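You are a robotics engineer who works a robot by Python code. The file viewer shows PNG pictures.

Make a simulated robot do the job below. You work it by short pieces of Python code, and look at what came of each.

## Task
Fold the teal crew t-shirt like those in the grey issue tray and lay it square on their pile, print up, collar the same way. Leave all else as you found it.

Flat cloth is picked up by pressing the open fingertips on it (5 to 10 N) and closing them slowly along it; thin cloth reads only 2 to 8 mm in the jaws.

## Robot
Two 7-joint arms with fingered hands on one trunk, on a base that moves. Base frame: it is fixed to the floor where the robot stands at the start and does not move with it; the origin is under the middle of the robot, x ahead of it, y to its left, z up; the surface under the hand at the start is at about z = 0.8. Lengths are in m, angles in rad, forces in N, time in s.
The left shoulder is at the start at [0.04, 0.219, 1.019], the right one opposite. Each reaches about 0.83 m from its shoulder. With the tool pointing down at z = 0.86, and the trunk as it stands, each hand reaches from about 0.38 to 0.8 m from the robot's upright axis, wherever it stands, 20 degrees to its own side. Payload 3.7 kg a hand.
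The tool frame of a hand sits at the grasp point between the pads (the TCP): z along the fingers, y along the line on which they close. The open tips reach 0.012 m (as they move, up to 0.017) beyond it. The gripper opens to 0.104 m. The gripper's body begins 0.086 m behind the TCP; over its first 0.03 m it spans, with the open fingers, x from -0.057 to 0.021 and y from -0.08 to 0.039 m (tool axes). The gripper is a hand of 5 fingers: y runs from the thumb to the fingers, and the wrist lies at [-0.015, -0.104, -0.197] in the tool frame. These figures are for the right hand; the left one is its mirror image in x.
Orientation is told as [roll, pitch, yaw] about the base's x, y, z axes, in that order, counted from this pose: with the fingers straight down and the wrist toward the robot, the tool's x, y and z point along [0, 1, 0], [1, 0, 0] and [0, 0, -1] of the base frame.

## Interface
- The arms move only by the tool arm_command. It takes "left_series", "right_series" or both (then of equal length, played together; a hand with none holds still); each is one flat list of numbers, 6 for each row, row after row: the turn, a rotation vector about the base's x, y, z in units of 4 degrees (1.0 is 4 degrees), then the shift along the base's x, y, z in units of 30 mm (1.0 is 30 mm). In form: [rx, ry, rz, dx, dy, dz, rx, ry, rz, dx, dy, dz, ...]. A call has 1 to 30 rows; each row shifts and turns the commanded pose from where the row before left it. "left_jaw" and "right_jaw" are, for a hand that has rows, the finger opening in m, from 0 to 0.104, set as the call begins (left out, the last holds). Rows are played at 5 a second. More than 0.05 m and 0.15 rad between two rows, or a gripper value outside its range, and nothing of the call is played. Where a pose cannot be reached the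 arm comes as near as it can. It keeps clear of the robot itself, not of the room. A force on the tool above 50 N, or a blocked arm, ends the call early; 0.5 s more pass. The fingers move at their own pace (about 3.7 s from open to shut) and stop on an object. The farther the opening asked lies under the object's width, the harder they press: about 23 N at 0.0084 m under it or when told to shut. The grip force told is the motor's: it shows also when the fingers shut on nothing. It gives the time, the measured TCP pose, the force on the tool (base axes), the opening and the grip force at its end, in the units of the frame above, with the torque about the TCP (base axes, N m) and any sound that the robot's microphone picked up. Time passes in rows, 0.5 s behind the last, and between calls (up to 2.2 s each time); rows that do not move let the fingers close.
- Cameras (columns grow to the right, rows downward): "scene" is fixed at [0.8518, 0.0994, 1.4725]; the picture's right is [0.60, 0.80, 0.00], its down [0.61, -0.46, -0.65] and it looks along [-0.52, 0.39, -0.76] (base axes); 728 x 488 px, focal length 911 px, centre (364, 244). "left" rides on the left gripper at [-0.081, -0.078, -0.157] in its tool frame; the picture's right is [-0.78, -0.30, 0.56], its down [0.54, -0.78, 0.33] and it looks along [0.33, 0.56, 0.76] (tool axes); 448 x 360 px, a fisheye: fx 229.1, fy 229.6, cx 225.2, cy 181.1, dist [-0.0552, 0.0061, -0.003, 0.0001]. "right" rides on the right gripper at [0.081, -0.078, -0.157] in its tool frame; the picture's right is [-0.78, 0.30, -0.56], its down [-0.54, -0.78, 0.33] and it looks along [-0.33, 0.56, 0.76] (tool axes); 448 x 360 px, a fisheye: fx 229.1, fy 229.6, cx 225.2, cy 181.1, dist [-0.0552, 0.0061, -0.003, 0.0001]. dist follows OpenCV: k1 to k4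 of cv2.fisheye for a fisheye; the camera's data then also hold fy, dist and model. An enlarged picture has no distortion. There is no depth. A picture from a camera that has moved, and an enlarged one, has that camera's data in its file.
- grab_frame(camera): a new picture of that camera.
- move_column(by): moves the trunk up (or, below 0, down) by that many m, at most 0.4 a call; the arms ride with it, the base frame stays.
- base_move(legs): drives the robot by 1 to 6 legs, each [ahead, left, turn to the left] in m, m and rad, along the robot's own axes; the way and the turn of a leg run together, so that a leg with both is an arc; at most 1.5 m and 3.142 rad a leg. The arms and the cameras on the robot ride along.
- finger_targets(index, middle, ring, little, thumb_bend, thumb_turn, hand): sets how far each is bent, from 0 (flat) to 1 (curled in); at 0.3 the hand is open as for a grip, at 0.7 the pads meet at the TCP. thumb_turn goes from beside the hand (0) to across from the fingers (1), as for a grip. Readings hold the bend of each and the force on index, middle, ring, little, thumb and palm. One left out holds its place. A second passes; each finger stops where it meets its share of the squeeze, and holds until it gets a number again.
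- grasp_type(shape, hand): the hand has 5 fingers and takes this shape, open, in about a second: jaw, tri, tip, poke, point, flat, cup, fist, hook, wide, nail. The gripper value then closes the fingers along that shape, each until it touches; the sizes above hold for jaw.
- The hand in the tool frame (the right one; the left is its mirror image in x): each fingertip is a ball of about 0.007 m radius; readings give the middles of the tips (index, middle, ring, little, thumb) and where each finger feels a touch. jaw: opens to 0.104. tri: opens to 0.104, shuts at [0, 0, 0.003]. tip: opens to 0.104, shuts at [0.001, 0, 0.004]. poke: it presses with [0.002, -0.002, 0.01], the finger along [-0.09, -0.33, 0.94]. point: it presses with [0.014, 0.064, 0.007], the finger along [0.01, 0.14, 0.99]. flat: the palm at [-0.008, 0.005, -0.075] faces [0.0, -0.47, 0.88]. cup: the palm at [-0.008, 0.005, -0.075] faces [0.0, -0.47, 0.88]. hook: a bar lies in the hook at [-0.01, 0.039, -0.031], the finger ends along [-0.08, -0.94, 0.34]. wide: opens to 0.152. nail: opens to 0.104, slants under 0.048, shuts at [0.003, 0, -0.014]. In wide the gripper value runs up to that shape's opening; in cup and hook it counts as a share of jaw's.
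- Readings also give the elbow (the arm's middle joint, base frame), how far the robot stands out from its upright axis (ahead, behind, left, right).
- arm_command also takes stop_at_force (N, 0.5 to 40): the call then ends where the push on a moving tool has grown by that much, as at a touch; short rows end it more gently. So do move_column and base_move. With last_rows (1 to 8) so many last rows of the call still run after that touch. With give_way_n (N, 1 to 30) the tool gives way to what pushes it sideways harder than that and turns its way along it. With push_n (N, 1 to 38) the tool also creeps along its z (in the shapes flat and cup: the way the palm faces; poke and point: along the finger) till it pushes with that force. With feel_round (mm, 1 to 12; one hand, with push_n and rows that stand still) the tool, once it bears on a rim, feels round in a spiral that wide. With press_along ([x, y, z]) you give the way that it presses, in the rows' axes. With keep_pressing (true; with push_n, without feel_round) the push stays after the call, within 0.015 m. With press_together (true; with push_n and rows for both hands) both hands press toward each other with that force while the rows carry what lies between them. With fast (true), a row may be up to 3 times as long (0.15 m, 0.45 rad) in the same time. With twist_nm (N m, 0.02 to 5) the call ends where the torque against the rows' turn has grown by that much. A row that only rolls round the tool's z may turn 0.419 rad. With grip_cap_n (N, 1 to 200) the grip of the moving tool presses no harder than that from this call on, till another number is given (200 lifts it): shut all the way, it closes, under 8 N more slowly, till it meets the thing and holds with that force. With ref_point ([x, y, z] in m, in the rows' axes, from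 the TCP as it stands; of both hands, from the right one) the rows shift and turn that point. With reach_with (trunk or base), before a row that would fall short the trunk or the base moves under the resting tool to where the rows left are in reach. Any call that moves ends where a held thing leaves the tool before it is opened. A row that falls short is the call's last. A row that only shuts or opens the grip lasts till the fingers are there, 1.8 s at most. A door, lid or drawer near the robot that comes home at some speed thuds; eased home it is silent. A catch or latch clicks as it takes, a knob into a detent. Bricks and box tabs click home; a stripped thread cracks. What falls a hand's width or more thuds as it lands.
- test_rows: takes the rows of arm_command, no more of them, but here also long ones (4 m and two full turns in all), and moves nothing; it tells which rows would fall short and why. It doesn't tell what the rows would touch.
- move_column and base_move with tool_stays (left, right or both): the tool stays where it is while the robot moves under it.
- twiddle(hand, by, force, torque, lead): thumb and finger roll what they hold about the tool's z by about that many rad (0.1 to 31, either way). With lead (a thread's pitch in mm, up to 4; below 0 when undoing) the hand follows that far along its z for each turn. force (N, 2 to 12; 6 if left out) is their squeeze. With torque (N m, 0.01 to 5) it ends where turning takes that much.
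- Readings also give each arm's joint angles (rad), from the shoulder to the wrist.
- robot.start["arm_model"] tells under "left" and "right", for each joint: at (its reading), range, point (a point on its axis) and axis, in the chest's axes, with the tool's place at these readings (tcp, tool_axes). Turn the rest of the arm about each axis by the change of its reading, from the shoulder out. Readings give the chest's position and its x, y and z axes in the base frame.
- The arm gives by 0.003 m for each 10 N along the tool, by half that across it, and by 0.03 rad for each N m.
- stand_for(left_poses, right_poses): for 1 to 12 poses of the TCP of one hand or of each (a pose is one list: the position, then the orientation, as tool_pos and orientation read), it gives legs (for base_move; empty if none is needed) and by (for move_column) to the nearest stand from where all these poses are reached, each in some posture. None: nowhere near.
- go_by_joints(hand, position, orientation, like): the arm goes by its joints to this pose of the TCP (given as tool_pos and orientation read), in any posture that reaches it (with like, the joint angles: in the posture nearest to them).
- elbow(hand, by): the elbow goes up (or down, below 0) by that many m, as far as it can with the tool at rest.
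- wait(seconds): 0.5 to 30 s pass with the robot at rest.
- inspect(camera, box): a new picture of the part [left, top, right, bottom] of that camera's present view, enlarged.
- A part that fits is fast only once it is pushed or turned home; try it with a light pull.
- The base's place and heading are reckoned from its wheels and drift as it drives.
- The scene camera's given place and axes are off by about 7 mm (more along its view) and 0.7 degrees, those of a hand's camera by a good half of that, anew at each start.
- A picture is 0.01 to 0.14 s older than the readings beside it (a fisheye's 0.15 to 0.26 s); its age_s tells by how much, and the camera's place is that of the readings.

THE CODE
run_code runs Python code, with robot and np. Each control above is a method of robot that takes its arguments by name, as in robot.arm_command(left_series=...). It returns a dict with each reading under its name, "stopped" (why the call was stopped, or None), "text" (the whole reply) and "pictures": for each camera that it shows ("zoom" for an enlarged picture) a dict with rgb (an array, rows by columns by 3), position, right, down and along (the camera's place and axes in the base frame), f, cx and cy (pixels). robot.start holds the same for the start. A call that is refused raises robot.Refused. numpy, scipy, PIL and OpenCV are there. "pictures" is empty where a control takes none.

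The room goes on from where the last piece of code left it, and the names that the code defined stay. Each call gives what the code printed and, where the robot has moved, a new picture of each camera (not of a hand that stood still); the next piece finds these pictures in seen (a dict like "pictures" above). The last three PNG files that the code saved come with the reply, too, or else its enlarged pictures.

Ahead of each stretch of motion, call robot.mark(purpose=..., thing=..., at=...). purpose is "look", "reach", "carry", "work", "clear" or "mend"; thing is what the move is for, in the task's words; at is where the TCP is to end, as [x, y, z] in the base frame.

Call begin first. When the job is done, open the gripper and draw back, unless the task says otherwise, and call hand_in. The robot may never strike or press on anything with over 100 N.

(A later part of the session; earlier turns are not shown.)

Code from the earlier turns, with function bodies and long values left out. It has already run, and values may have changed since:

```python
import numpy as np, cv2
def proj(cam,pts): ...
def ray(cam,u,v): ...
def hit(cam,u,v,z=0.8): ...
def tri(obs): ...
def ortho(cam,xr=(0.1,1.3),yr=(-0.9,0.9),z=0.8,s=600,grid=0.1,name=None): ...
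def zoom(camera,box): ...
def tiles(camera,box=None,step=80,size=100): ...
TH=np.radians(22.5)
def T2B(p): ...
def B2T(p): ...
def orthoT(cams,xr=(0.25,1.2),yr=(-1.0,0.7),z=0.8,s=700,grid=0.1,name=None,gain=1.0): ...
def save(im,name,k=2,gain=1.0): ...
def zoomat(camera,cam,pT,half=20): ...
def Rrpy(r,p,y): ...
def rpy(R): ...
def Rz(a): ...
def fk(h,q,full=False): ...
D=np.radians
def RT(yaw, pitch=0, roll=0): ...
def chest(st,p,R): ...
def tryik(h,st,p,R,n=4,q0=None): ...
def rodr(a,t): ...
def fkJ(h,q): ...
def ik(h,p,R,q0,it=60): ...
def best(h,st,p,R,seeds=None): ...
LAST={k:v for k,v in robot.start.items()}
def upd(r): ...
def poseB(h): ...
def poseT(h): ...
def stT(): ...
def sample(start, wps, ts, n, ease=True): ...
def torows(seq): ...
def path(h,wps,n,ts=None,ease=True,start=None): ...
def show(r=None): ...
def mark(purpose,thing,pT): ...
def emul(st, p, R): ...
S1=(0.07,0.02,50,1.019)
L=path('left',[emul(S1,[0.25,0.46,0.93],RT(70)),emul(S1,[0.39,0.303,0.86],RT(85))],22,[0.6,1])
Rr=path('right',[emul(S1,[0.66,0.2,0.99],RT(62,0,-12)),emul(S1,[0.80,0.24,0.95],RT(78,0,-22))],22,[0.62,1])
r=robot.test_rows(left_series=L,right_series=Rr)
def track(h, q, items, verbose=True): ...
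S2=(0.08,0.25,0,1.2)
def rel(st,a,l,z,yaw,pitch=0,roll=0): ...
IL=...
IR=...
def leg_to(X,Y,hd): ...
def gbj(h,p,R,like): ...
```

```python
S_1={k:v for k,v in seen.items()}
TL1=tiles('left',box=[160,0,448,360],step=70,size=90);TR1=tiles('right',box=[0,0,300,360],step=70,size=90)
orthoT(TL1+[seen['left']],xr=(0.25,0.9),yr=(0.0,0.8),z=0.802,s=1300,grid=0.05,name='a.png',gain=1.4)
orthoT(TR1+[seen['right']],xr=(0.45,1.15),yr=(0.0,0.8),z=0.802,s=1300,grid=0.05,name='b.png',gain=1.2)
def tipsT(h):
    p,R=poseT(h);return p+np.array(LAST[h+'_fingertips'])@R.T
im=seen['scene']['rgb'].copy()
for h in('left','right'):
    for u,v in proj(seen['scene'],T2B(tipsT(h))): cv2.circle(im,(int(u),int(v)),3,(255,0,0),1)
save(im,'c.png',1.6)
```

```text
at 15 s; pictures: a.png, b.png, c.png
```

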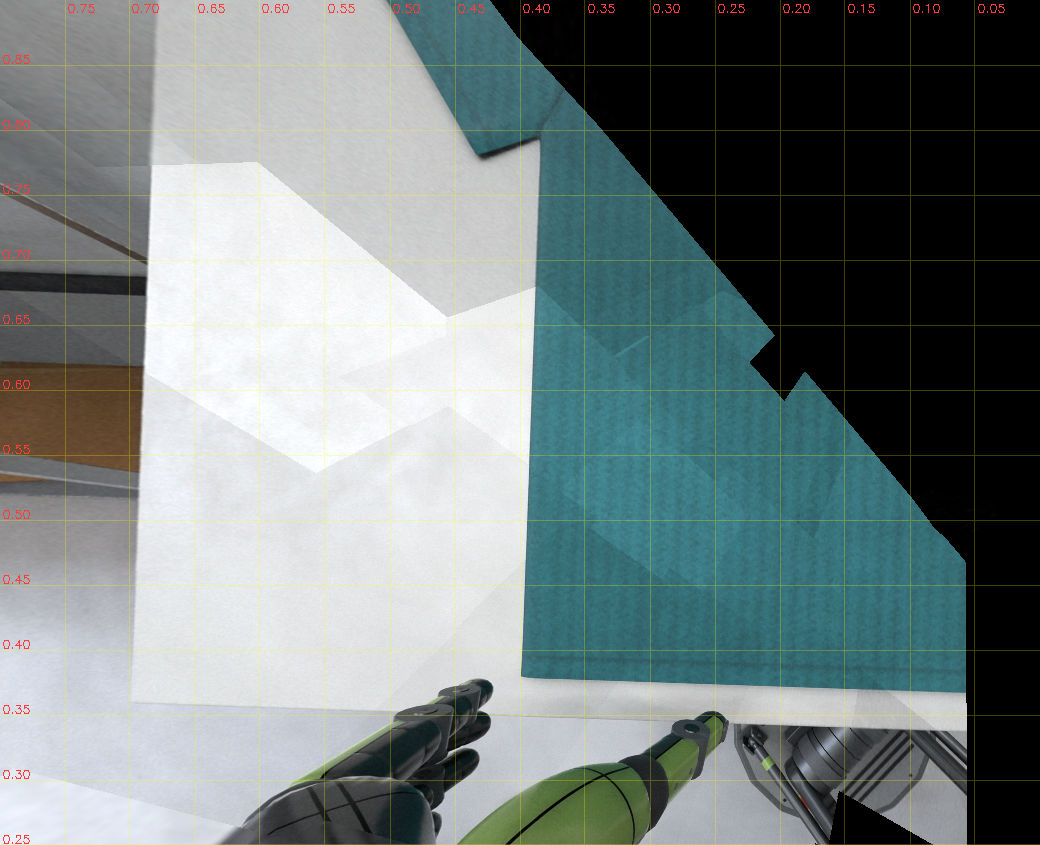

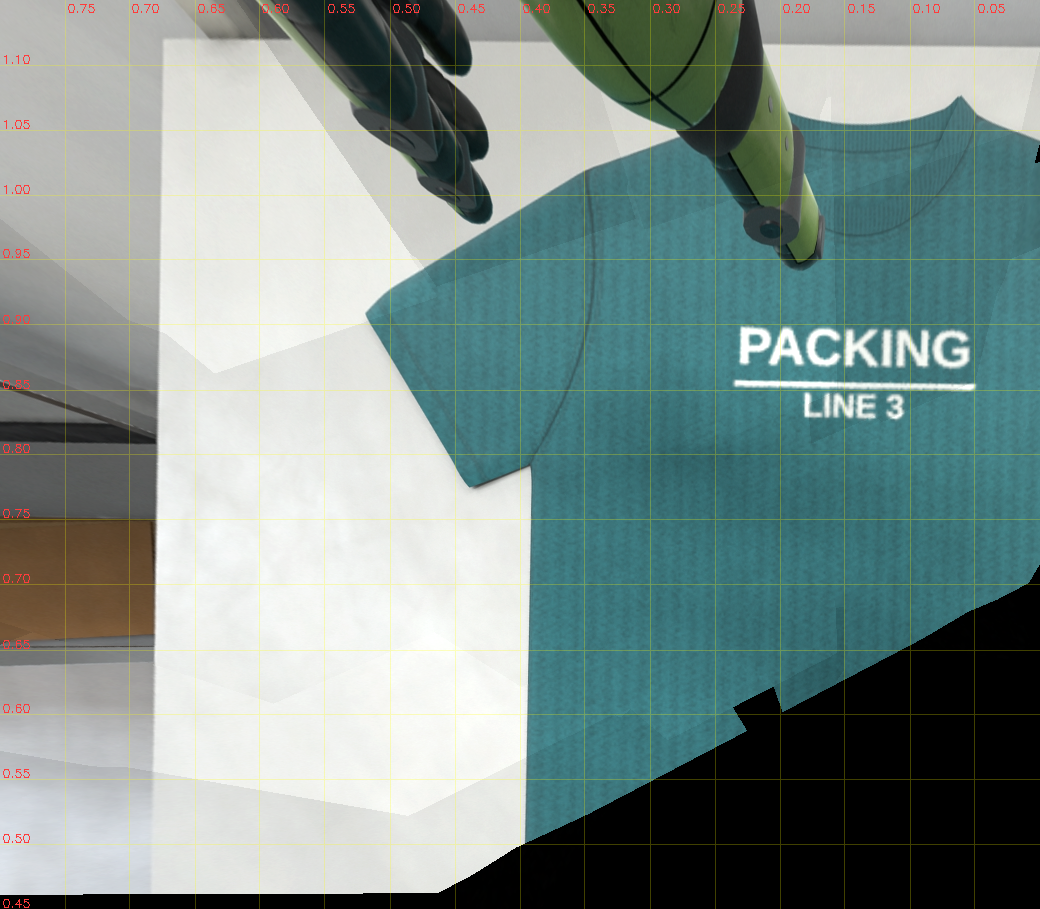

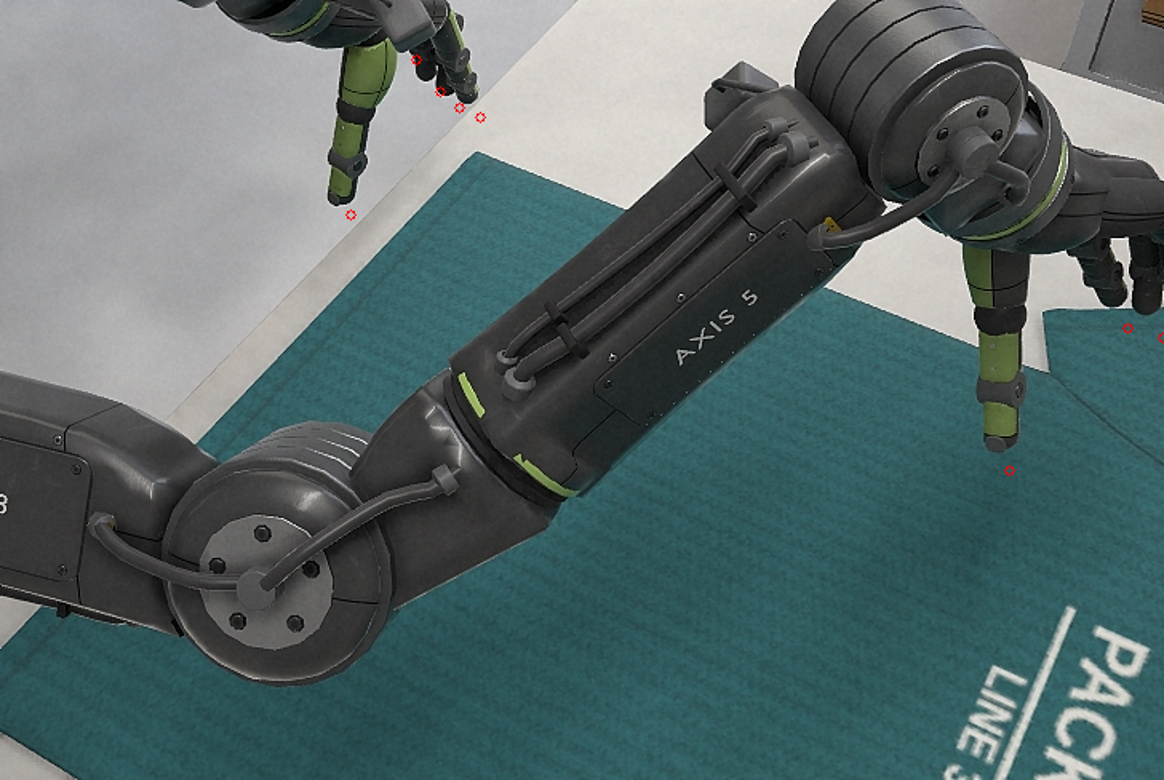

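```python
cB=T2B(np.array([0.379,0.398,0.8]));TH=np.radians(21.1);c=B2T(cB);print(c)
gL=np.array([c[0]+0.032,c[1]-0.11,0.835])
mark('reach','teal crew t-shirt',[gL[0],gL[1],0.817])
show(robot.arm_command(left_series=path('left',[(gL,RT(88))],6),left_jaw=0.07))
show(robot.arm_command(left_series=path('left',[(gL-[0,0,0.035],RT(88))],10,ease=False),stop_at_force=3))
print(tipsT('left').round(4))
```

```text
[0.36916286 0.40714099 0.8       ]
t 16.6 stopped None
["left joints allow a turn about the tool's z of: [4.712, -1.047]"]
left T [0.4009 0.2975 0.8346] roll,pitch,yaw [-0.1 -0.2 88.1] F [ 0.3 -0.   0. ] open 0.07 grip 0.1 ff [0.0, 0.0, 0.1, 0.0, 0.1, 0.0] q [1.84, -0.098, -1.782, 1.63, 1.375, -1.792, 2.367] elb [0.17 0.39 1.1 ]
right T [0.7948 0.279  0.9584] roll,pitch,yaw [-22.    0.1  79.3] F [0.  0.  0.3] open 0.1037 grip 0.1 ff [0.0, 0.0, 0.0, 0.1, 0.1, 0.1] q [1.398, 0.593, -0.59, 1.026, 0.843, -1.454, -0.552] elb [ 0.56 -0.01  0.99]
stand [6.6000e-02 2.0000e-02 4.8572e+01 1.0190e+00] [0.75, 0.42, 0.28, 0.47]
t 18.8 stopped stopped in row 9 (left hand): the force on the tool changed by as much as was asked; the commanded pose now lies on the row's line, as far along as the tool got
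["left joints allow a turn about the tool's z of: [4.712, -1.047]", "stopped in row 9 (left hand): the force on the tool changed by as much as was asked; the commanded pose now lies on the row's line, as far along as the tool got"]
left T [0.4009 0.2976 0.8127] roll,pitch,yaw [-0.2 -0.2 88.1] F [ 0.7 -0.4  1.1] open 0.0704 grip 0.1 ff [0.0, 0.0, 0.0, 0.0, 0.1, 0.0] q [1.703, -0.086, -1.724, 1.63, 1.243, -1.871, 2.36] elb [0.17 0.4  1.06]
right T [0.7948 0.2789 0.9585] roll,pitch,yaw [-22.    0.1  79.3] F [-0.2 -0.2  0.1] open 0.1037 grip 0.0 ff [0.0, 0.0, 0.0, 0.1, 0.0, 0.0] q [1.398, 0.592, -0.59, 1.026, 0.843, -1.454, -0.552] elb [ 0.56 -0.01  0.99]
stand [6.6000e-02 2.0000e-02 4.8572e+01 1.0190e+00] [0.75, 0.42, 0.28, 0.47]
[[0.409  0.3396 0.8089]
 [0.3911 0.3399 0.8087]
 [0.3756 0.3411 0.8119]
 [0.3596 0.3429 0.8263]
 [0.3996 0.2549 0.8099]]
at 19 s; pictures: scene, left
```

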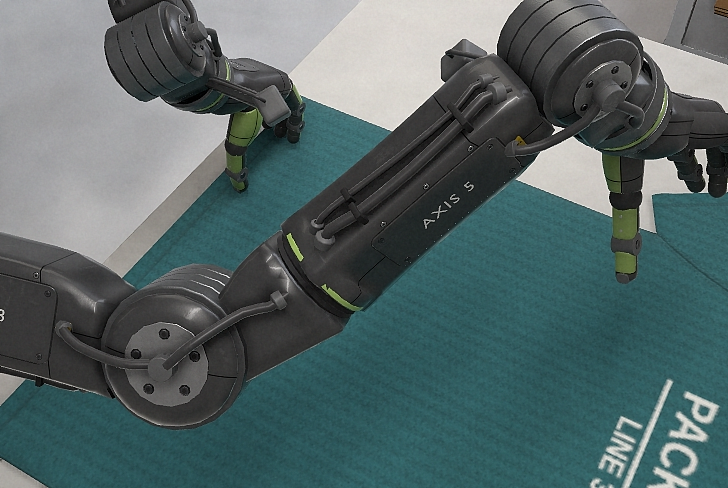

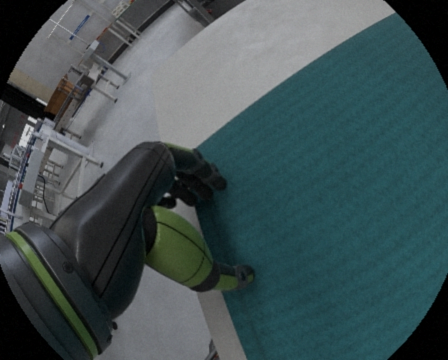

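```python
mark('work','teal crew t-shirt',poseT('left')[0])
show(robot.arm_command(left_series=[0.]*6*3,push_n=8))
print(tipsT('left').round(4))
show(robot.arm_command(left_series=[0.]*6*13,left_jaw=0.0,push_n=8))
print(tipsT('left').round(4))
a=zoom('left',[170,150,290,290]);save(a,'a.png',2,1.6)
a=zoom('scene',[190,70,350,220]);save(a,'b.png',1.5,1.3)
```

```text
t 19.7 stopped None
["left joints allow a turn about the tool's z of: [4.712, -1.047]"]
left T [0.4009 0.2976 0.812 ] roll,pitch,yaw [-0.1 -0.3 88.1] F [ 1.8 -0.6  8.4] open 0.0704 grip 0.0 ff [0.0, 0.0, 0.0, 0.0, 0.0, 0.1] q [1.7, -0.086, -1.724, 1.627, 1.239, -1.871, 2.356] elb [0.17 0.4  1.06]
right T [0.7948 0.2786 0.9586] roll,pitch,yaw [-22.    0.1  79.3] F [-0.  -0.3  0.1] open 0.1037 grip 0.1 ff [0.0, 0.1, 0.0, 0.0, 0.1, 0.0] q [1.398, 0.592, -0.59, 1.025, 0.843, -1.452, -0.552] elb [ 0.56 -0.01  0.99]
stand [6.6000e-02 2.0000e-02 4.8572e+01 1.0200e+00] [0.75, 0.42, 0.28, 0.47]
[[0.409  0.3396 0.8082]
 [0.3911 0.3399 0.8081]
 [0.3755 0.3411 0.8113]
 [0.3597 0.3428 0.8257]
 [0.3996 0.2549 0.8092]]
t 26.1 stopped None
["left joints allow a turn about the tool's z of: [4.712, -1.047]"]
left T [0.4003 0.2976 0.8116] roll,pitch,yaw [ 0.   0.1 88.1] F [-1.2 -0.3  8.8] open 0.0 grip 23.3 ff [0.0, 0.0, 0.0, 0.1, 0.0, 0.0] q [1.698, -0.084, -1.723, 1.627, 1.243, -1.869, 2.353] elb [0.17 0.4  1.06]
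right T [0.7945 0.2788 0.9588] roll,pitch,yaw [-22.    0.1  79.3] F [ 0.1 -0.1  0.1] open 0.1037 grip 0.0 ff [0.0, 0.0, 0.0, 0.0, 0.1, 0.1] q [1.398, 0.592, -0.59, 1.023, 0.843, -1.452, -0.553] elb [ 0.56 -0.01  0.99]
stand [6.6000e-02 2.0000e-02 4.8572e+01 1.0200e+00] [0.75, 0.42, 0.28, 0.47]
[[0.4062 0.2963 0.8086]
 [0.3929 0.2968 0.8078]
 [0.373  0.2986 0.8109]
 [0.3578 0.3009 0.8235]
 [0.4002 0.2786 0.8095]]
at 26 s; pictures: scene, left, a.png, b.png
```

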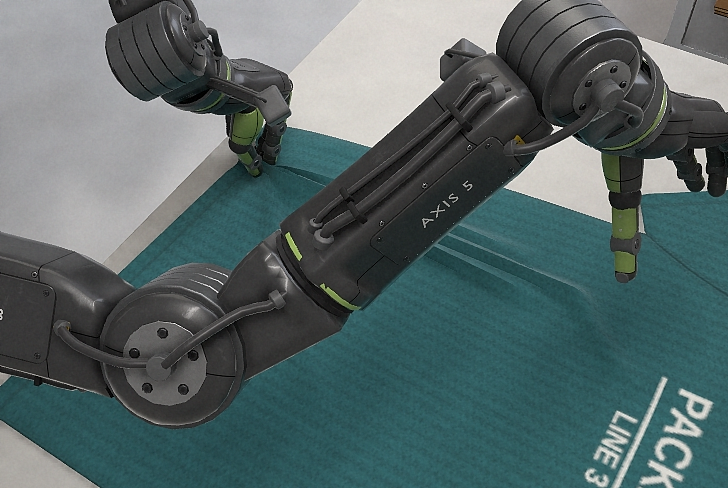

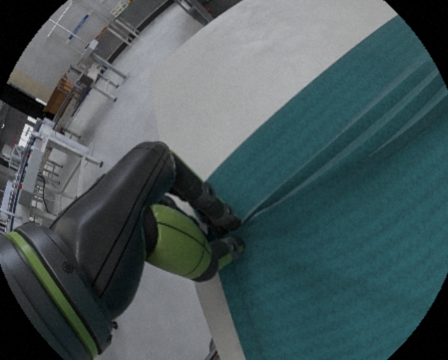

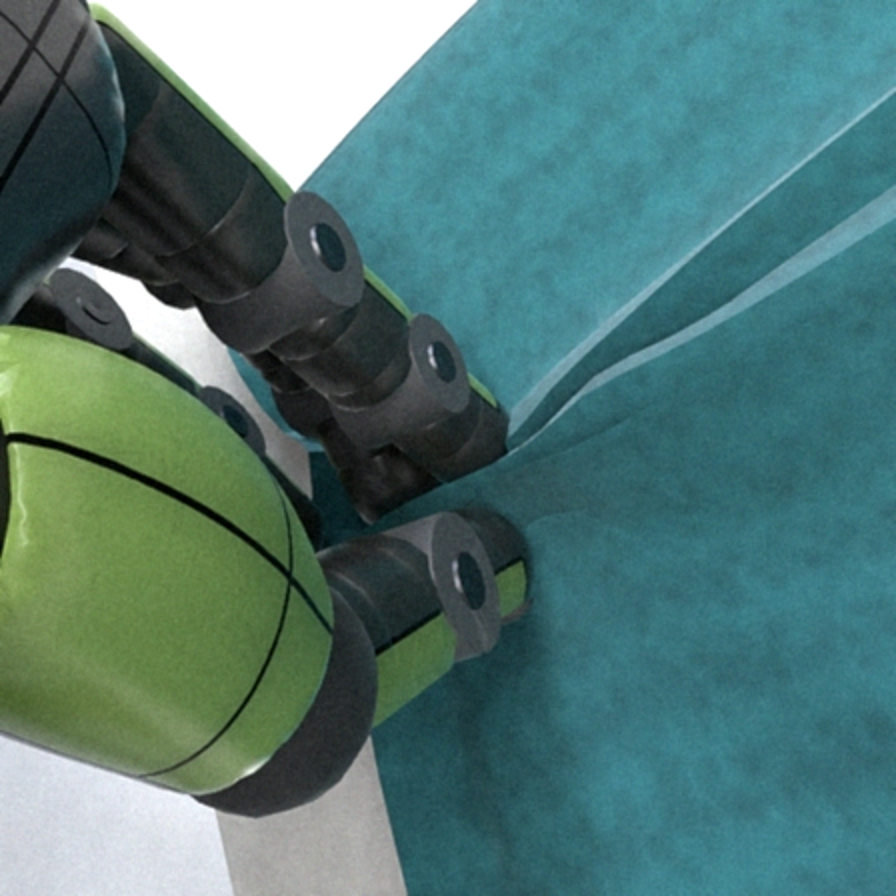

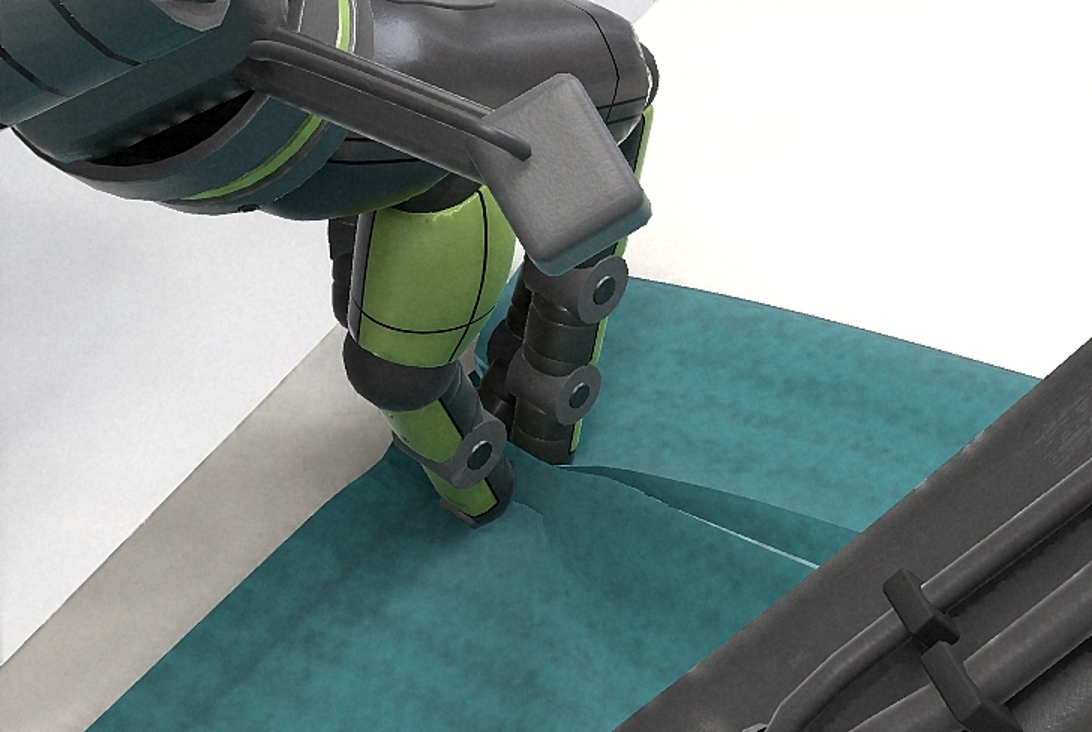

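```python
p,R=poseT('left')
mark('work','teal crew t-shirt',p+[-0.04,0.0,0.07])
show(robot.arm_command(left_series=path('left',[(p+[-0.003,0,0.025],R),(p+[-0.04,0.0,0.07],R)],7,[0.45,1])))
print(tipsT('left').round(4))
a=zoom('left',[150,120,330,330]);save(a,'a.png',2,1.6)
a=zoom('scene',[130,20,350,220]);save(a,'b.png',1.5,1.3)
```

```text
t 28.0 stopped None
["left joints allow a turn about the tool's z of: [4.887, -1.222]"]
left T [0.3606 0.2981 0.8785] roll,pitch,yaw [ 0.   0.1 88.1] F [ 0.5 -0.5 -0.6] open 0.0 grip 23.0 ff [0.0, 0.0, 0.1, 0.1, 0.0, 0.1] q [1.92, 0.009, -1.695, 1.794, 1.463, -1.871, 2.403] elb [0.14 0.41 1.13]
right T [0.795  0.2788 0.9583] roll,pitch,yaw [-22.    0.1  79.3] F [ 0.2 -0.2  0.1] open 0.1037 grip 0.0 ff [0.0, 0.0, 0.0, 0.1, 0.0, 0.1] q [1.398, 0.593, -0.59, 1.025, 0.843, -1.454, -0.552] elb [ 0.56 -0.01  0.99]
stand [6.6000e-02 2.0000e-02 4.8572e+01 1.0190e+00] [0.75, 0.42, 0.27, 0.47]
[[0.3665 0.2968 0.8755]
 [0.3529 0.2972 0.8741]
 [0.3333 0.2991 0.8778]
 [0.3182 0.3014 0.8904]
 [0.3606 0.2792 0.8764]]
at 28 s; pictures: scene, left, a.png, b.png
```

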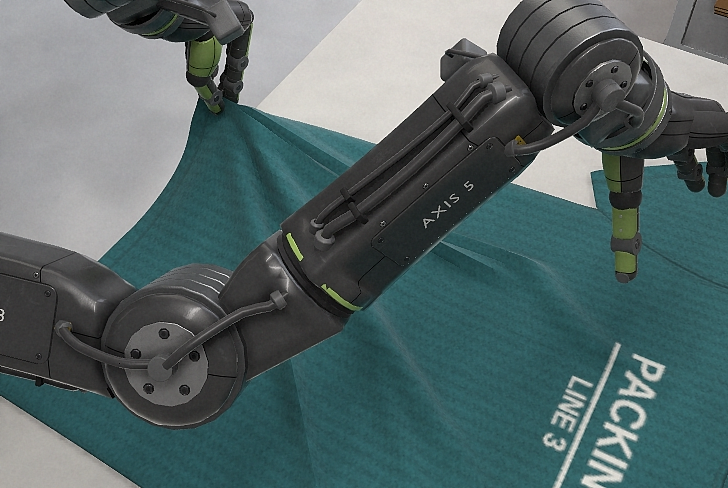

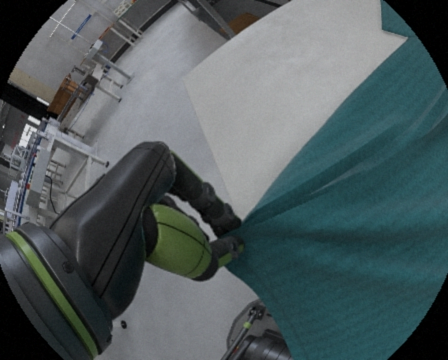

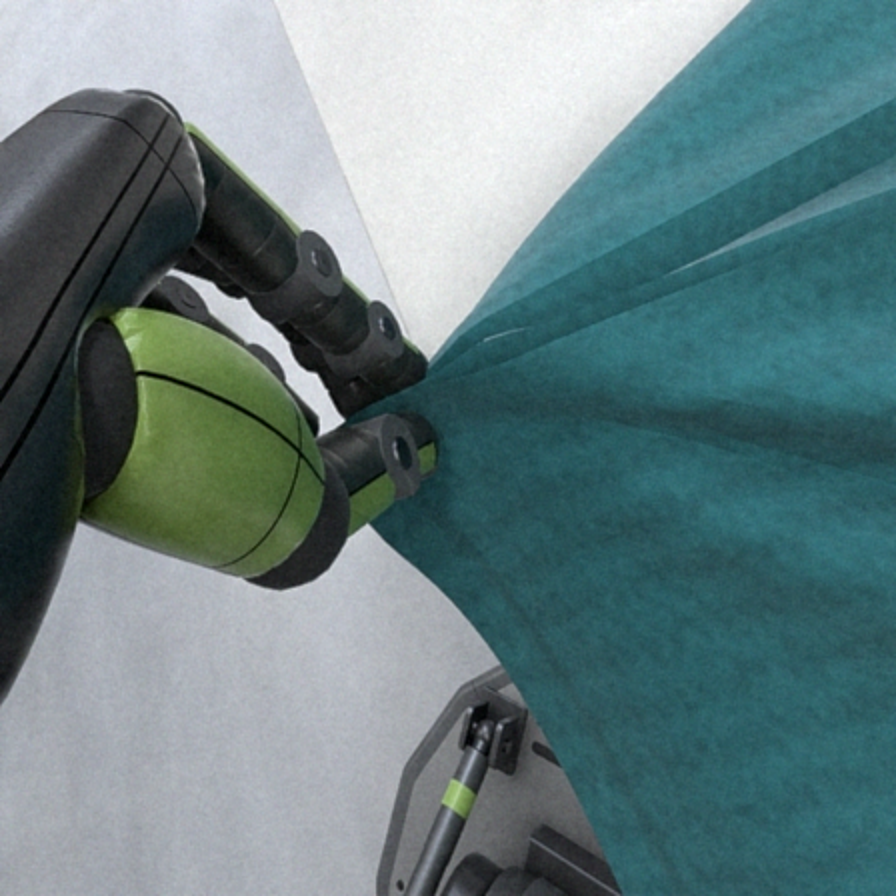

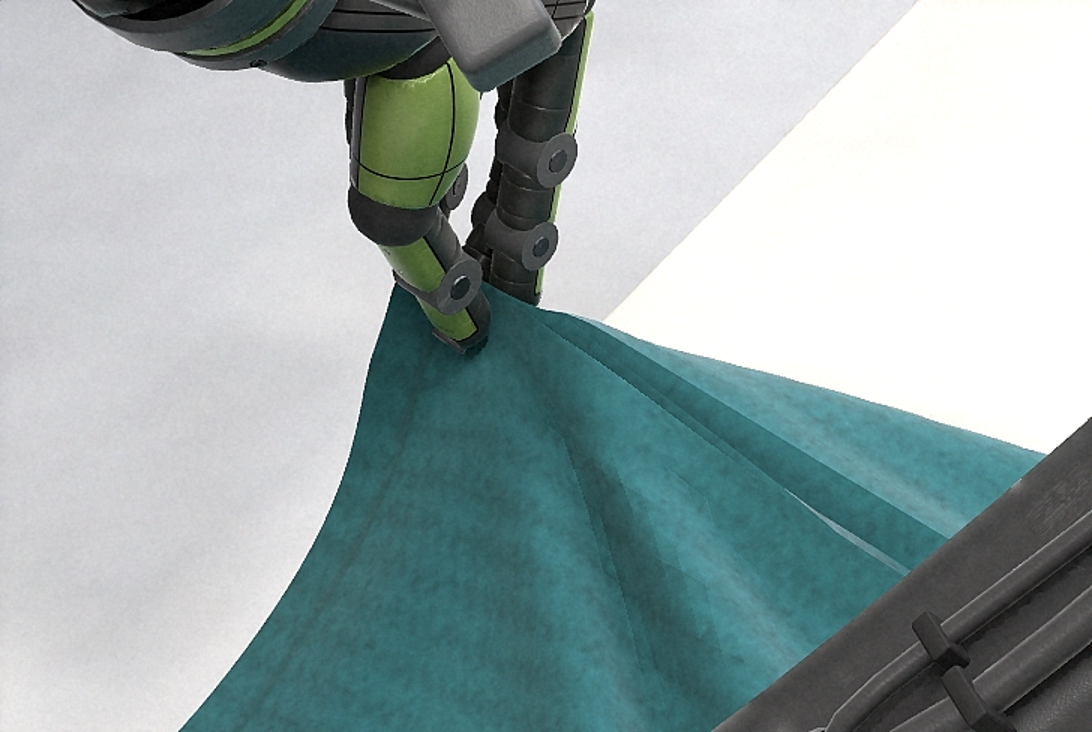

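```python
def grab(c): return robot.grab_frame(camera=c)['pictures'][c]
g=grab('right');TR=tiles('right',box=[0,0,300,360],step=70,size=90)
orthoT(TR+[g],xr=(0.45,1.15),yr=(0.0,0.8),z=0.802,s=1300,grid=0.05,name='b.png',gain=1.2)
orthoT(TR1+[S_1['right']],xr=(0.45,1.15),yr=(0.0,0.8),z=0.802,s=1300,grid=0.05,name='a.png',gain=1.2)
save(g,'c.png',2)
```

```text
at 28 s; pictures: b.png, a.png, c.png
```

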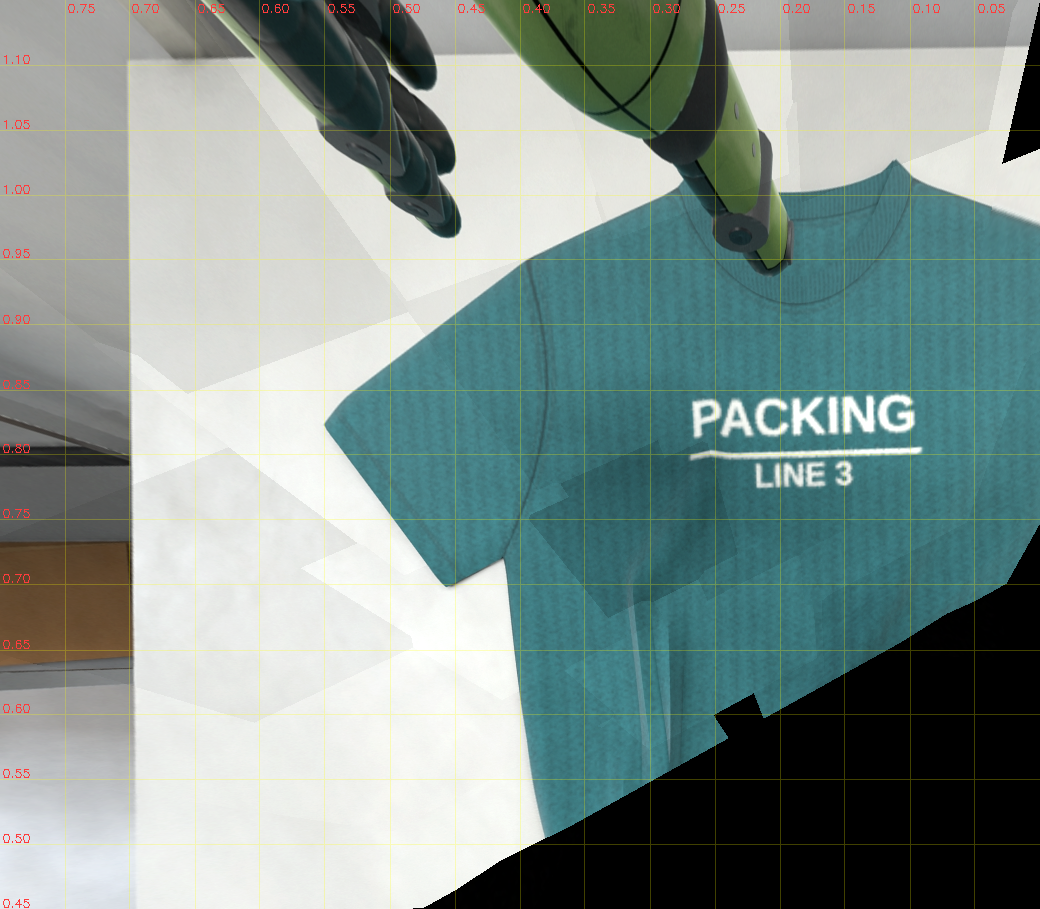

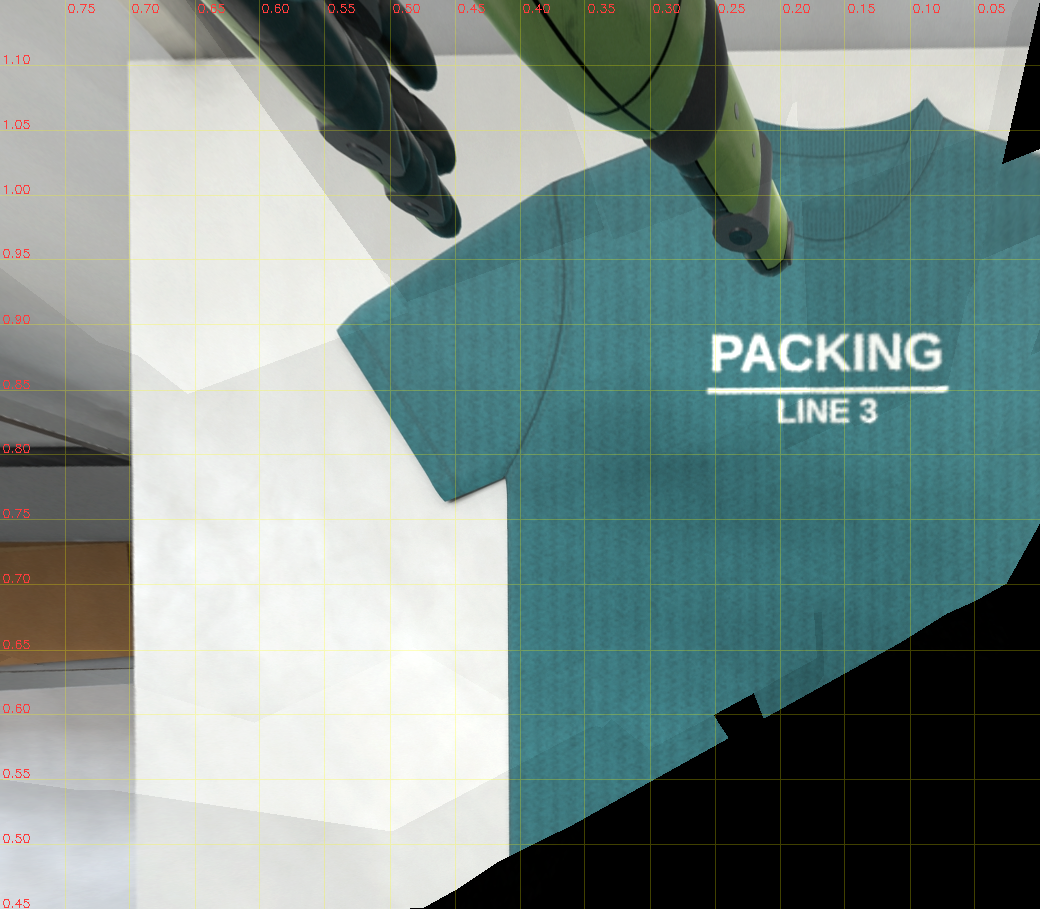

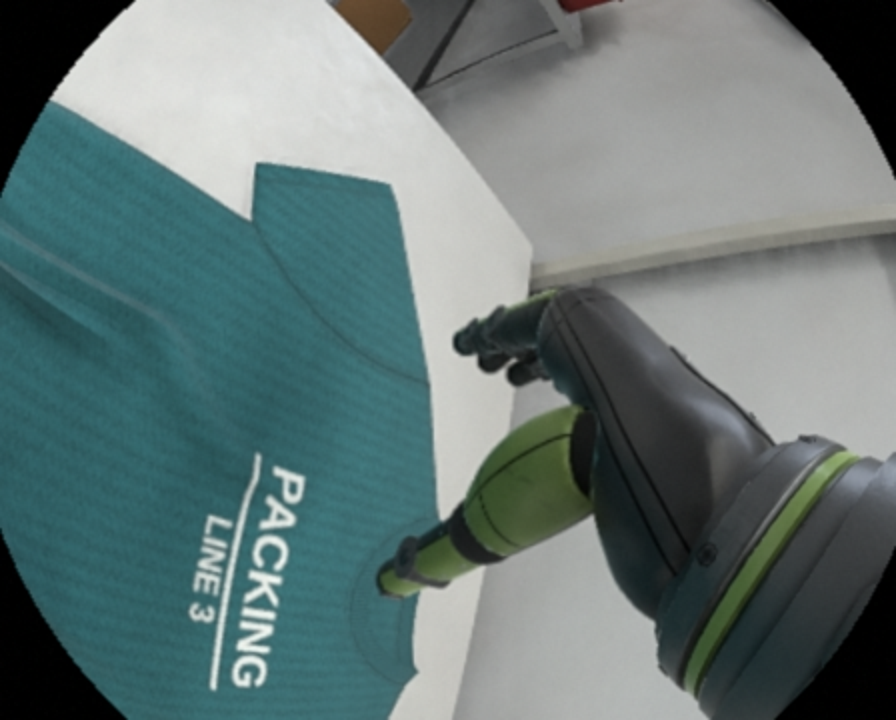

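```python
p,R=poseT('left')
mark('work','teal crew t-shirt',[0.24,0.385,0.88])
show(robot.arm_command(left_series=path('left',[([0.24,0.385,0.88],RT(80))],9)))
g=grab('right');TR=tiles('right',box=[0,0,300,360],step=70,size=90)
orthoT(TR+[g],xr=(0.45,1.05),yr=(0.0,0.7),z=0.802,s=1500,grid=0.05,name='b.png',gain=1.2)
```

```text
t 30.6 stopped None
["left joints allow a turn about the tool's z of: [4.887, -1.571]"]
left T [0.2398 0.3847 0.8798] roll,pitch,yaw [ 0.   0.  80.1] F [ 0.7 -0.1 -0.2] open 0.0 grip 22.9 ff [0.0, 0.0, 0.0, 0.1, 0.0, 0.0] q [2.087, 0.506, -1.855, 2.272, 1.4, -1.679, 2.253] elb [-0.    0.47  1.16]
right T [0.7945 0.2791 0.9586] roll,pitch,yaw [-22.    0.1  79.3] F [0.1 0.2 0. ] open 0.1037 grip 0.0 ff [0.0, 0.0, 0.0, 0.0, 0.0, 0.1] q [1.398, 0.593, -0.588, 1.023, 0.845, -1.452, -0.553] elb [ 0.56 -0.01  0.99]
stand [6.6000e-02 2.0000e-02 4.8572e+01 1.0200e+00] [0.75, 0.42, 0.42, 0.46]
at 31 s; pictures: scene, left, b.png
```

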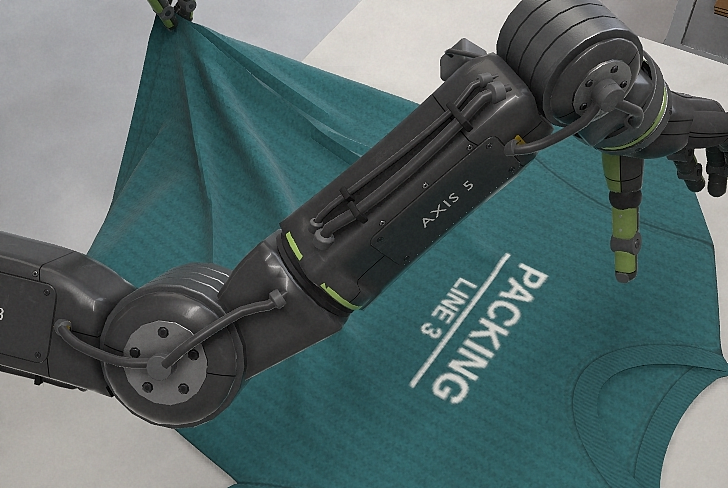

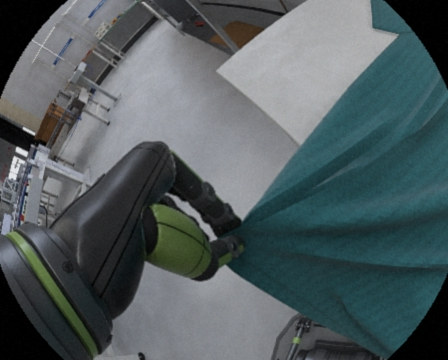

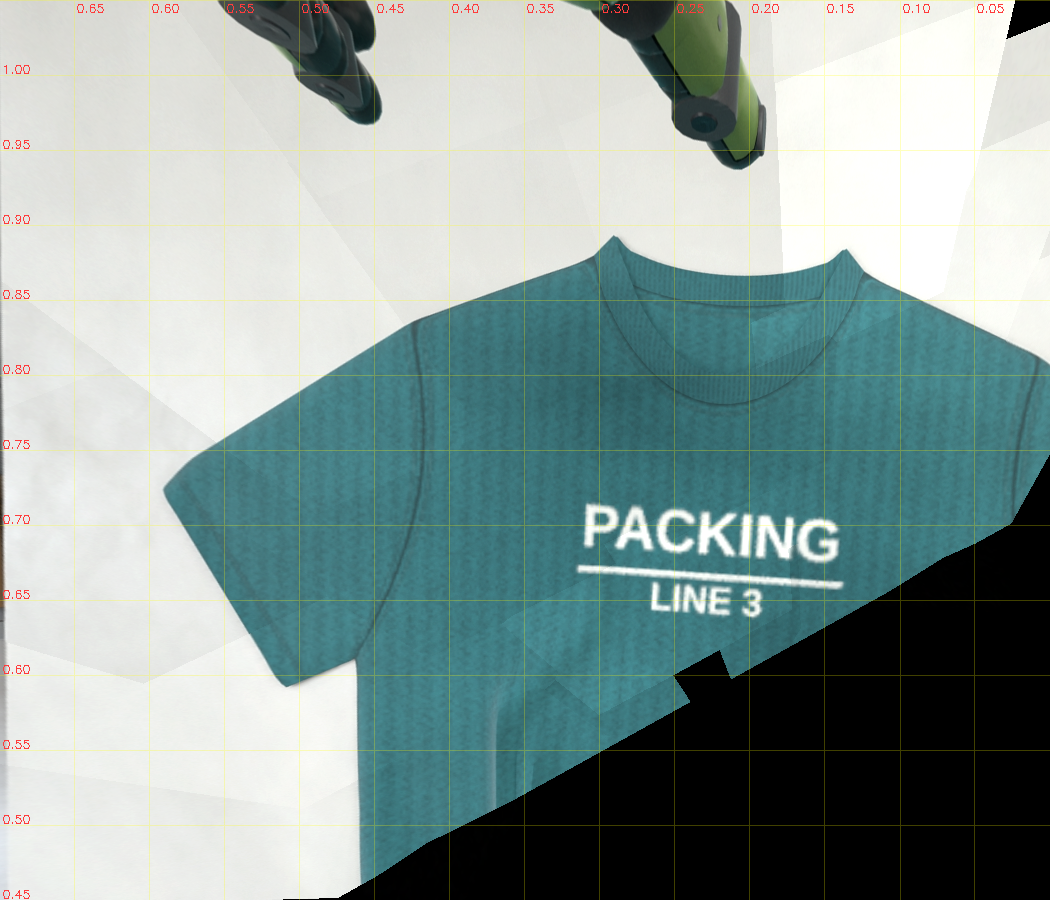

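```python
st=stT();q=np.array(LAST['right_joint angles'])
for yaw,roll in [(82,-25),(82,-15),(75,-20),(75,-12),(65,-12),(65,-5)]:
    print(yaw,roll,[best('right',st,[x,0.356,0.812],RT(yaw,0,roll),[q])[:2] for x in (0.835,0.80)])
for yaw,roll in [(82,-25),(75,-12)]:
    print(robot.test_rows(right_series=path('right',[([0.835,0.356,0.812],RT(yaw,0,roll))],10))['text'])
```

```text
82 -25 [(np.float64(0.231), array([ 1.43,  0.29, -0.62,  0.27,  0.84, -0.9 , -0.92])), (np.float64(0.709), array([ 1.25,  0.41, -0.65,  0.74,  0.76, -1.05, -0.64]))]
82 -15 [(np.float64(-0.031), array([ 1.4 ,  0.36, -0.7 ,  0.36,  1.  , -1.03, -0.86])), (np.float64(0.364), array([ 1.39,  0.33, -0.59,  0.4 ,  0.9 , -1.07, -0.82]))]
75 -20 [(np.float64(-0.04), array([ 1.54,  0.21, -0.72,  0.05,  0.93, -0.84, -0.88])), (np.float64(0.617), array([ 1.29,  0.38, -0.65,  0.65,  0.73, -1.07, -0.53]))]
75 -12 [(np.float64(-0.032), array([ 1.41,  0.35, -0.71,  0.36,  0.96, -1.03, -0.7 ])), (np.float64(0.338), array([ 1.4 ,  0.32, -0.59,  0.37,  0.85, -1.06, -0.67]))]
65 -12 [(np.float64(-0.024), array([ 1.42,  0.33, -0.76,  0.35,  0.86, -0.99, -0.46])), (np.float64(0.463), array([ 1.35,  0.33, -0.62,  0.5 ,  0.72, -1.08, -0.38]))]
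65 -5 [(np.float64(-0.037), array([ 1.4 ,  0.36, -0.69,  0.38,  0.91, -1.05, -0.47])), (np.float64(0.184), array([ 1.46,  0.28, -0.56,  0.22,  0.81, -1.03, -0.53]))]
every row is in reach
right fingertips at the last pose, as now bent (base frame): [[0.633, 0.687, 0.808], [0.648, 0.692, 0.815], [0.661, 0.696, 0.825], [0.667, 0.694, 0.849], [0.664, 0.574, 0.812]]
right hand would fall short: row 8, 9, 10 (row 8: the arm is stretched; short by 0.012 m and 0.017 rad; no clear posture reaches the last pose from here; it does with the base 0.1 m ahead and 0.0 to the left; it does with the tool turned by [0.401, -0.332, 0.07] rad about the base axes; with reach_with the robot looks for a place from which the rows are in reach)
right fingertips at the last pose, as now bent (base frame): [[0.639, 0.689, 0.809], [0.655, 0.692, 0.812], [0.671, 0.694, 0.819], [0.682, 0.692, 0.841], [0.657, 0.573, 0.811]]
at 31 s; pictures: scene
```

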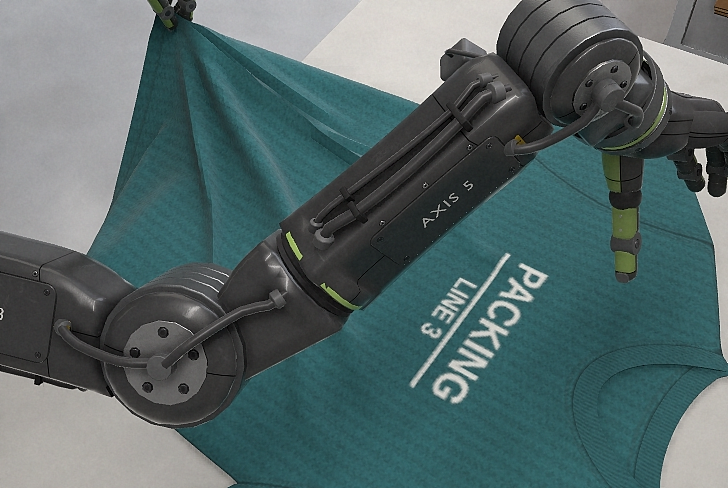

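```python
mark('reach','teal crew t-shirt',[0.80,0.37,0.958])
show(robot.base_move(legs=[leg_to(0.07,0.12,48.5)]))
g=grab('right');TR=tiles('right',box=[0,70,300,360],step=70,size=90)
orthoT(TR+[g],xr=(0.45,1.15),yr=(0.0,0.75),z=0.802,s=1400,grid=0.05,name='b.png',gain=1.2)
```

```text
t 33.0 stopped None
[]
left T [0.2432 0.4849 0.8798] roll,pitch,yaw [ 0.1  0.  80.2] F [-0.2 -0.2 -0.4] open 0.0 grip 23.4 ff [0.1, 0.0, 0.0, 0.0, 0.0, 0.1] q [2.087, 0.504, -1.855, 2.272, 1.401, -1.681, 2.255] elb [-0.    0.57  1.16]
right T [0.798  0.3792 0.9591] roll,pitch,yaw [-22.1   0.1  79.4] F [-0.3  0.1  0.3] open 0.1037 grip 0.0 ff [0.0, 0.1, 0.0, 0.0, 0.0, 0.0] q [1.398, 0.593, -0.588, 1.025, 0.845, -1.452, -0.553] elb [0.57 0.09 0.99]
stand [ 0.078  0.121 48.228  1.02 ] [0.75, 0.42, 0.42, 0.47]
at 34 s; pictures: scene, right, left, b.png
```

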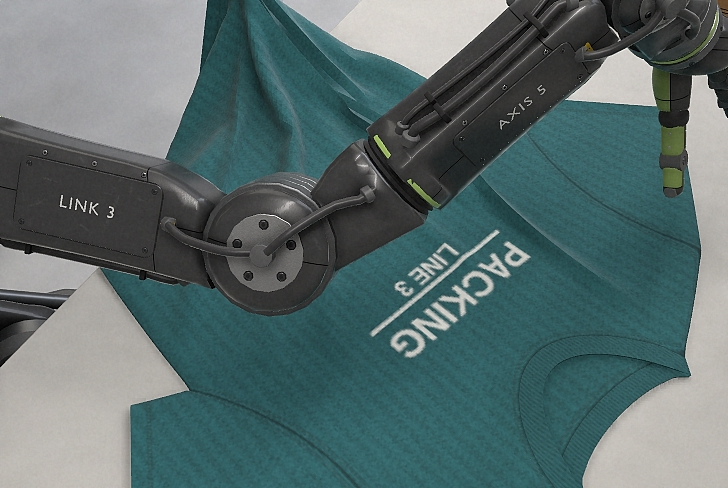

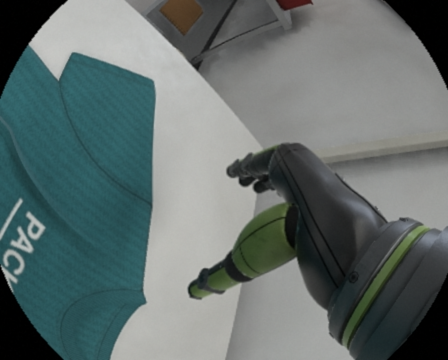

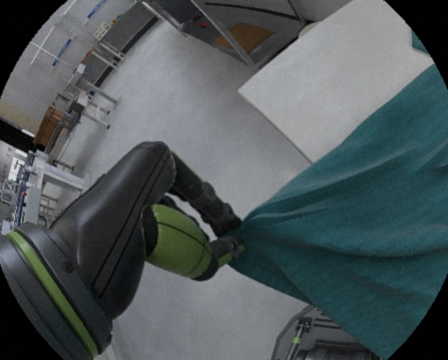

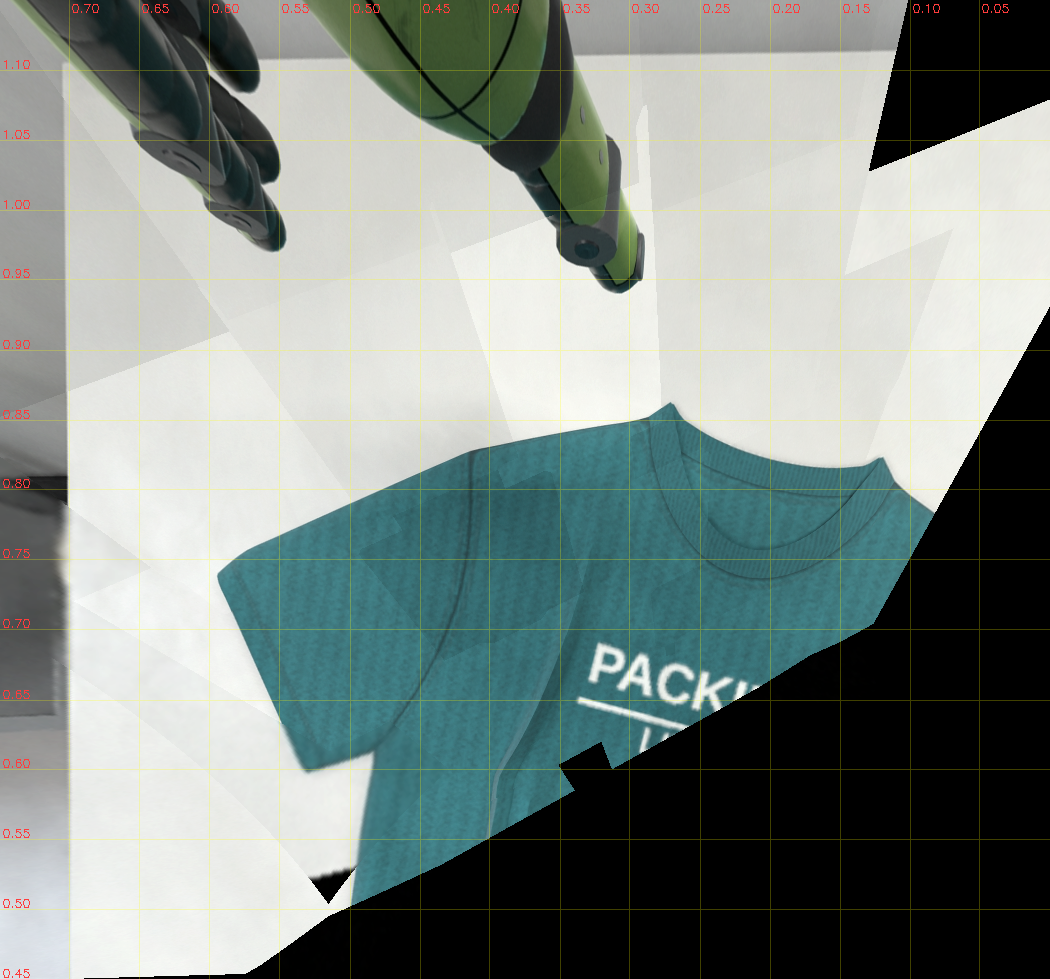

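```python
def pinch(hands,force=8,pre=3):
    kw={h+'_series':[0.]*6*pre for h in hands}
    r=robot.arm_command(push_n=force,**kw);upd(r)
    for h in hands: print(h,'pressed',poseT(h)[0].round(4),LAST[h+'_force'],tipsT(h)[:,2].round(4))
    kw={h+'_series':[0.]*6*10 for h in hands};kw.update({h+'_jaw':0.0 for h in hands})
    show(robot.arm_command(push_n=force,**kw))
    for h in hands: print(h,tipsT(h).round(4).tolist())
gR=np.array([0.811,0.349,0.826]);RR=RT(75,0.7,-6)
rows=path('right',[(gR+[0,0.003,0.04],RT(75,0.7,-8)),(gR,RR)],9,[0.68,1])
print(robot.test_rows(right_series=rows+[0,0,0,0,0,-0.6])['text'][:200])
mark('reach','teal crew t-shirt',[gR[0],gR[1],0.812])
show(robot.arm_command(right_series=rows,right_jaw=0.07))
show(robot.arm_command(right_series=path('right',[(gR-[0,0,0.024],RR)],7,ease=False),stop_at_force=3))
print(tipsT('right').round(4))
```

```text
every row is in reach
right fingertips at the last pose, as now bent (base frame): [[0.618, 0.674, 0.806], [0.635, 0.677, 0.807], [0.652, 0.68, 0.813], [0.665, 0.678, 0.833], [0.637, 0.559, 0.806]]
t 37.0 stopped None
["right joints allow a turn about the tool's z of: [2.094, -0.349]"]
left T [0.2436 0.4848 0.8798] roll,pitch,yaw [ 0.1  0.  80.1] F [-0.1 -0.4 -0.5] open 0.0 grip 22.6 ff [0.0, 0.0, 0.1, 0.1, 0.1, 0.1] q [2.086, 0.504, -1.855, 2.271, 1.401, -1.681, 2.253] elb [0.   0.57 1.16]
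right T [0.8106 0.349  0.8275] roll,pitch,yaw [-6.2 -0.6 74.9] F [ 0.2 -0.2 -0.1] open 0.07 grip 0.1 ff [0.0, 0.1, 0.0, 0.0, 0.0, 0.0] q [1.164, 0.635, -0.459, 0.897, 0.988, -1.33, -0.579] elb [0.56 0.07 0.93]
stand [ 0.078  0.121 48.228  1.02 ] [0.73, 0.42, 0.42, 0.49]
t 38.7 stopped stopped in row 6 (right hand): the force on the tool changed by as much as was asked; the commanded pose now lies on the row's line, as far along as the tool got
["right joints allow a turn about the tool's z of: [2.094, -0.349]", "stopped in row 6 (right hand): the force on the tool changed by as much as was asked; the commanded pose now lies on the row's line, as far along as the tool got"]
left T [0.2436 0.4848 0.8796] roll,pitch,yaw [ 0.1  0.  80.2] F [-0.2 -0.2 -0.5] open 0.0 grip 23.0 ff [0.0, 0.0, 0.0, 0.0, 0.0, 0.0] q [2.086, 0.504, -1.855, 2.271, 1.401, -1.681, 2.253] elb [0.   0.57 1.16]
right T [0.8105 0.3493 0.814 ] roll,pitch,yaw [-5.7 -0.8 74.9] F [0.2 0.2 1.2] open 0.0704 grip 0.0 ff [0.0, 0.0, 0.0, 0.1, 0.0, 0.1] q [1.14, 0.632, -0.45, 0.888, 0.993, -1.306, -0.59] elb [0.56 0.07 0.93]
stand [ 0.078  0.121 48.228  1.02 ] [0.73, 0.42, 0.42, 0.49]
[[0.8158 0.3915 0.8099]
 [0.8317 0.3872 0.8112]
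 [0.8475 0.3842 0.8165]
 [0.8606 0.3805 0.8304]
 [0.7996 0.3076 0.8101]]
at 39 s; pictures: scene, right
```

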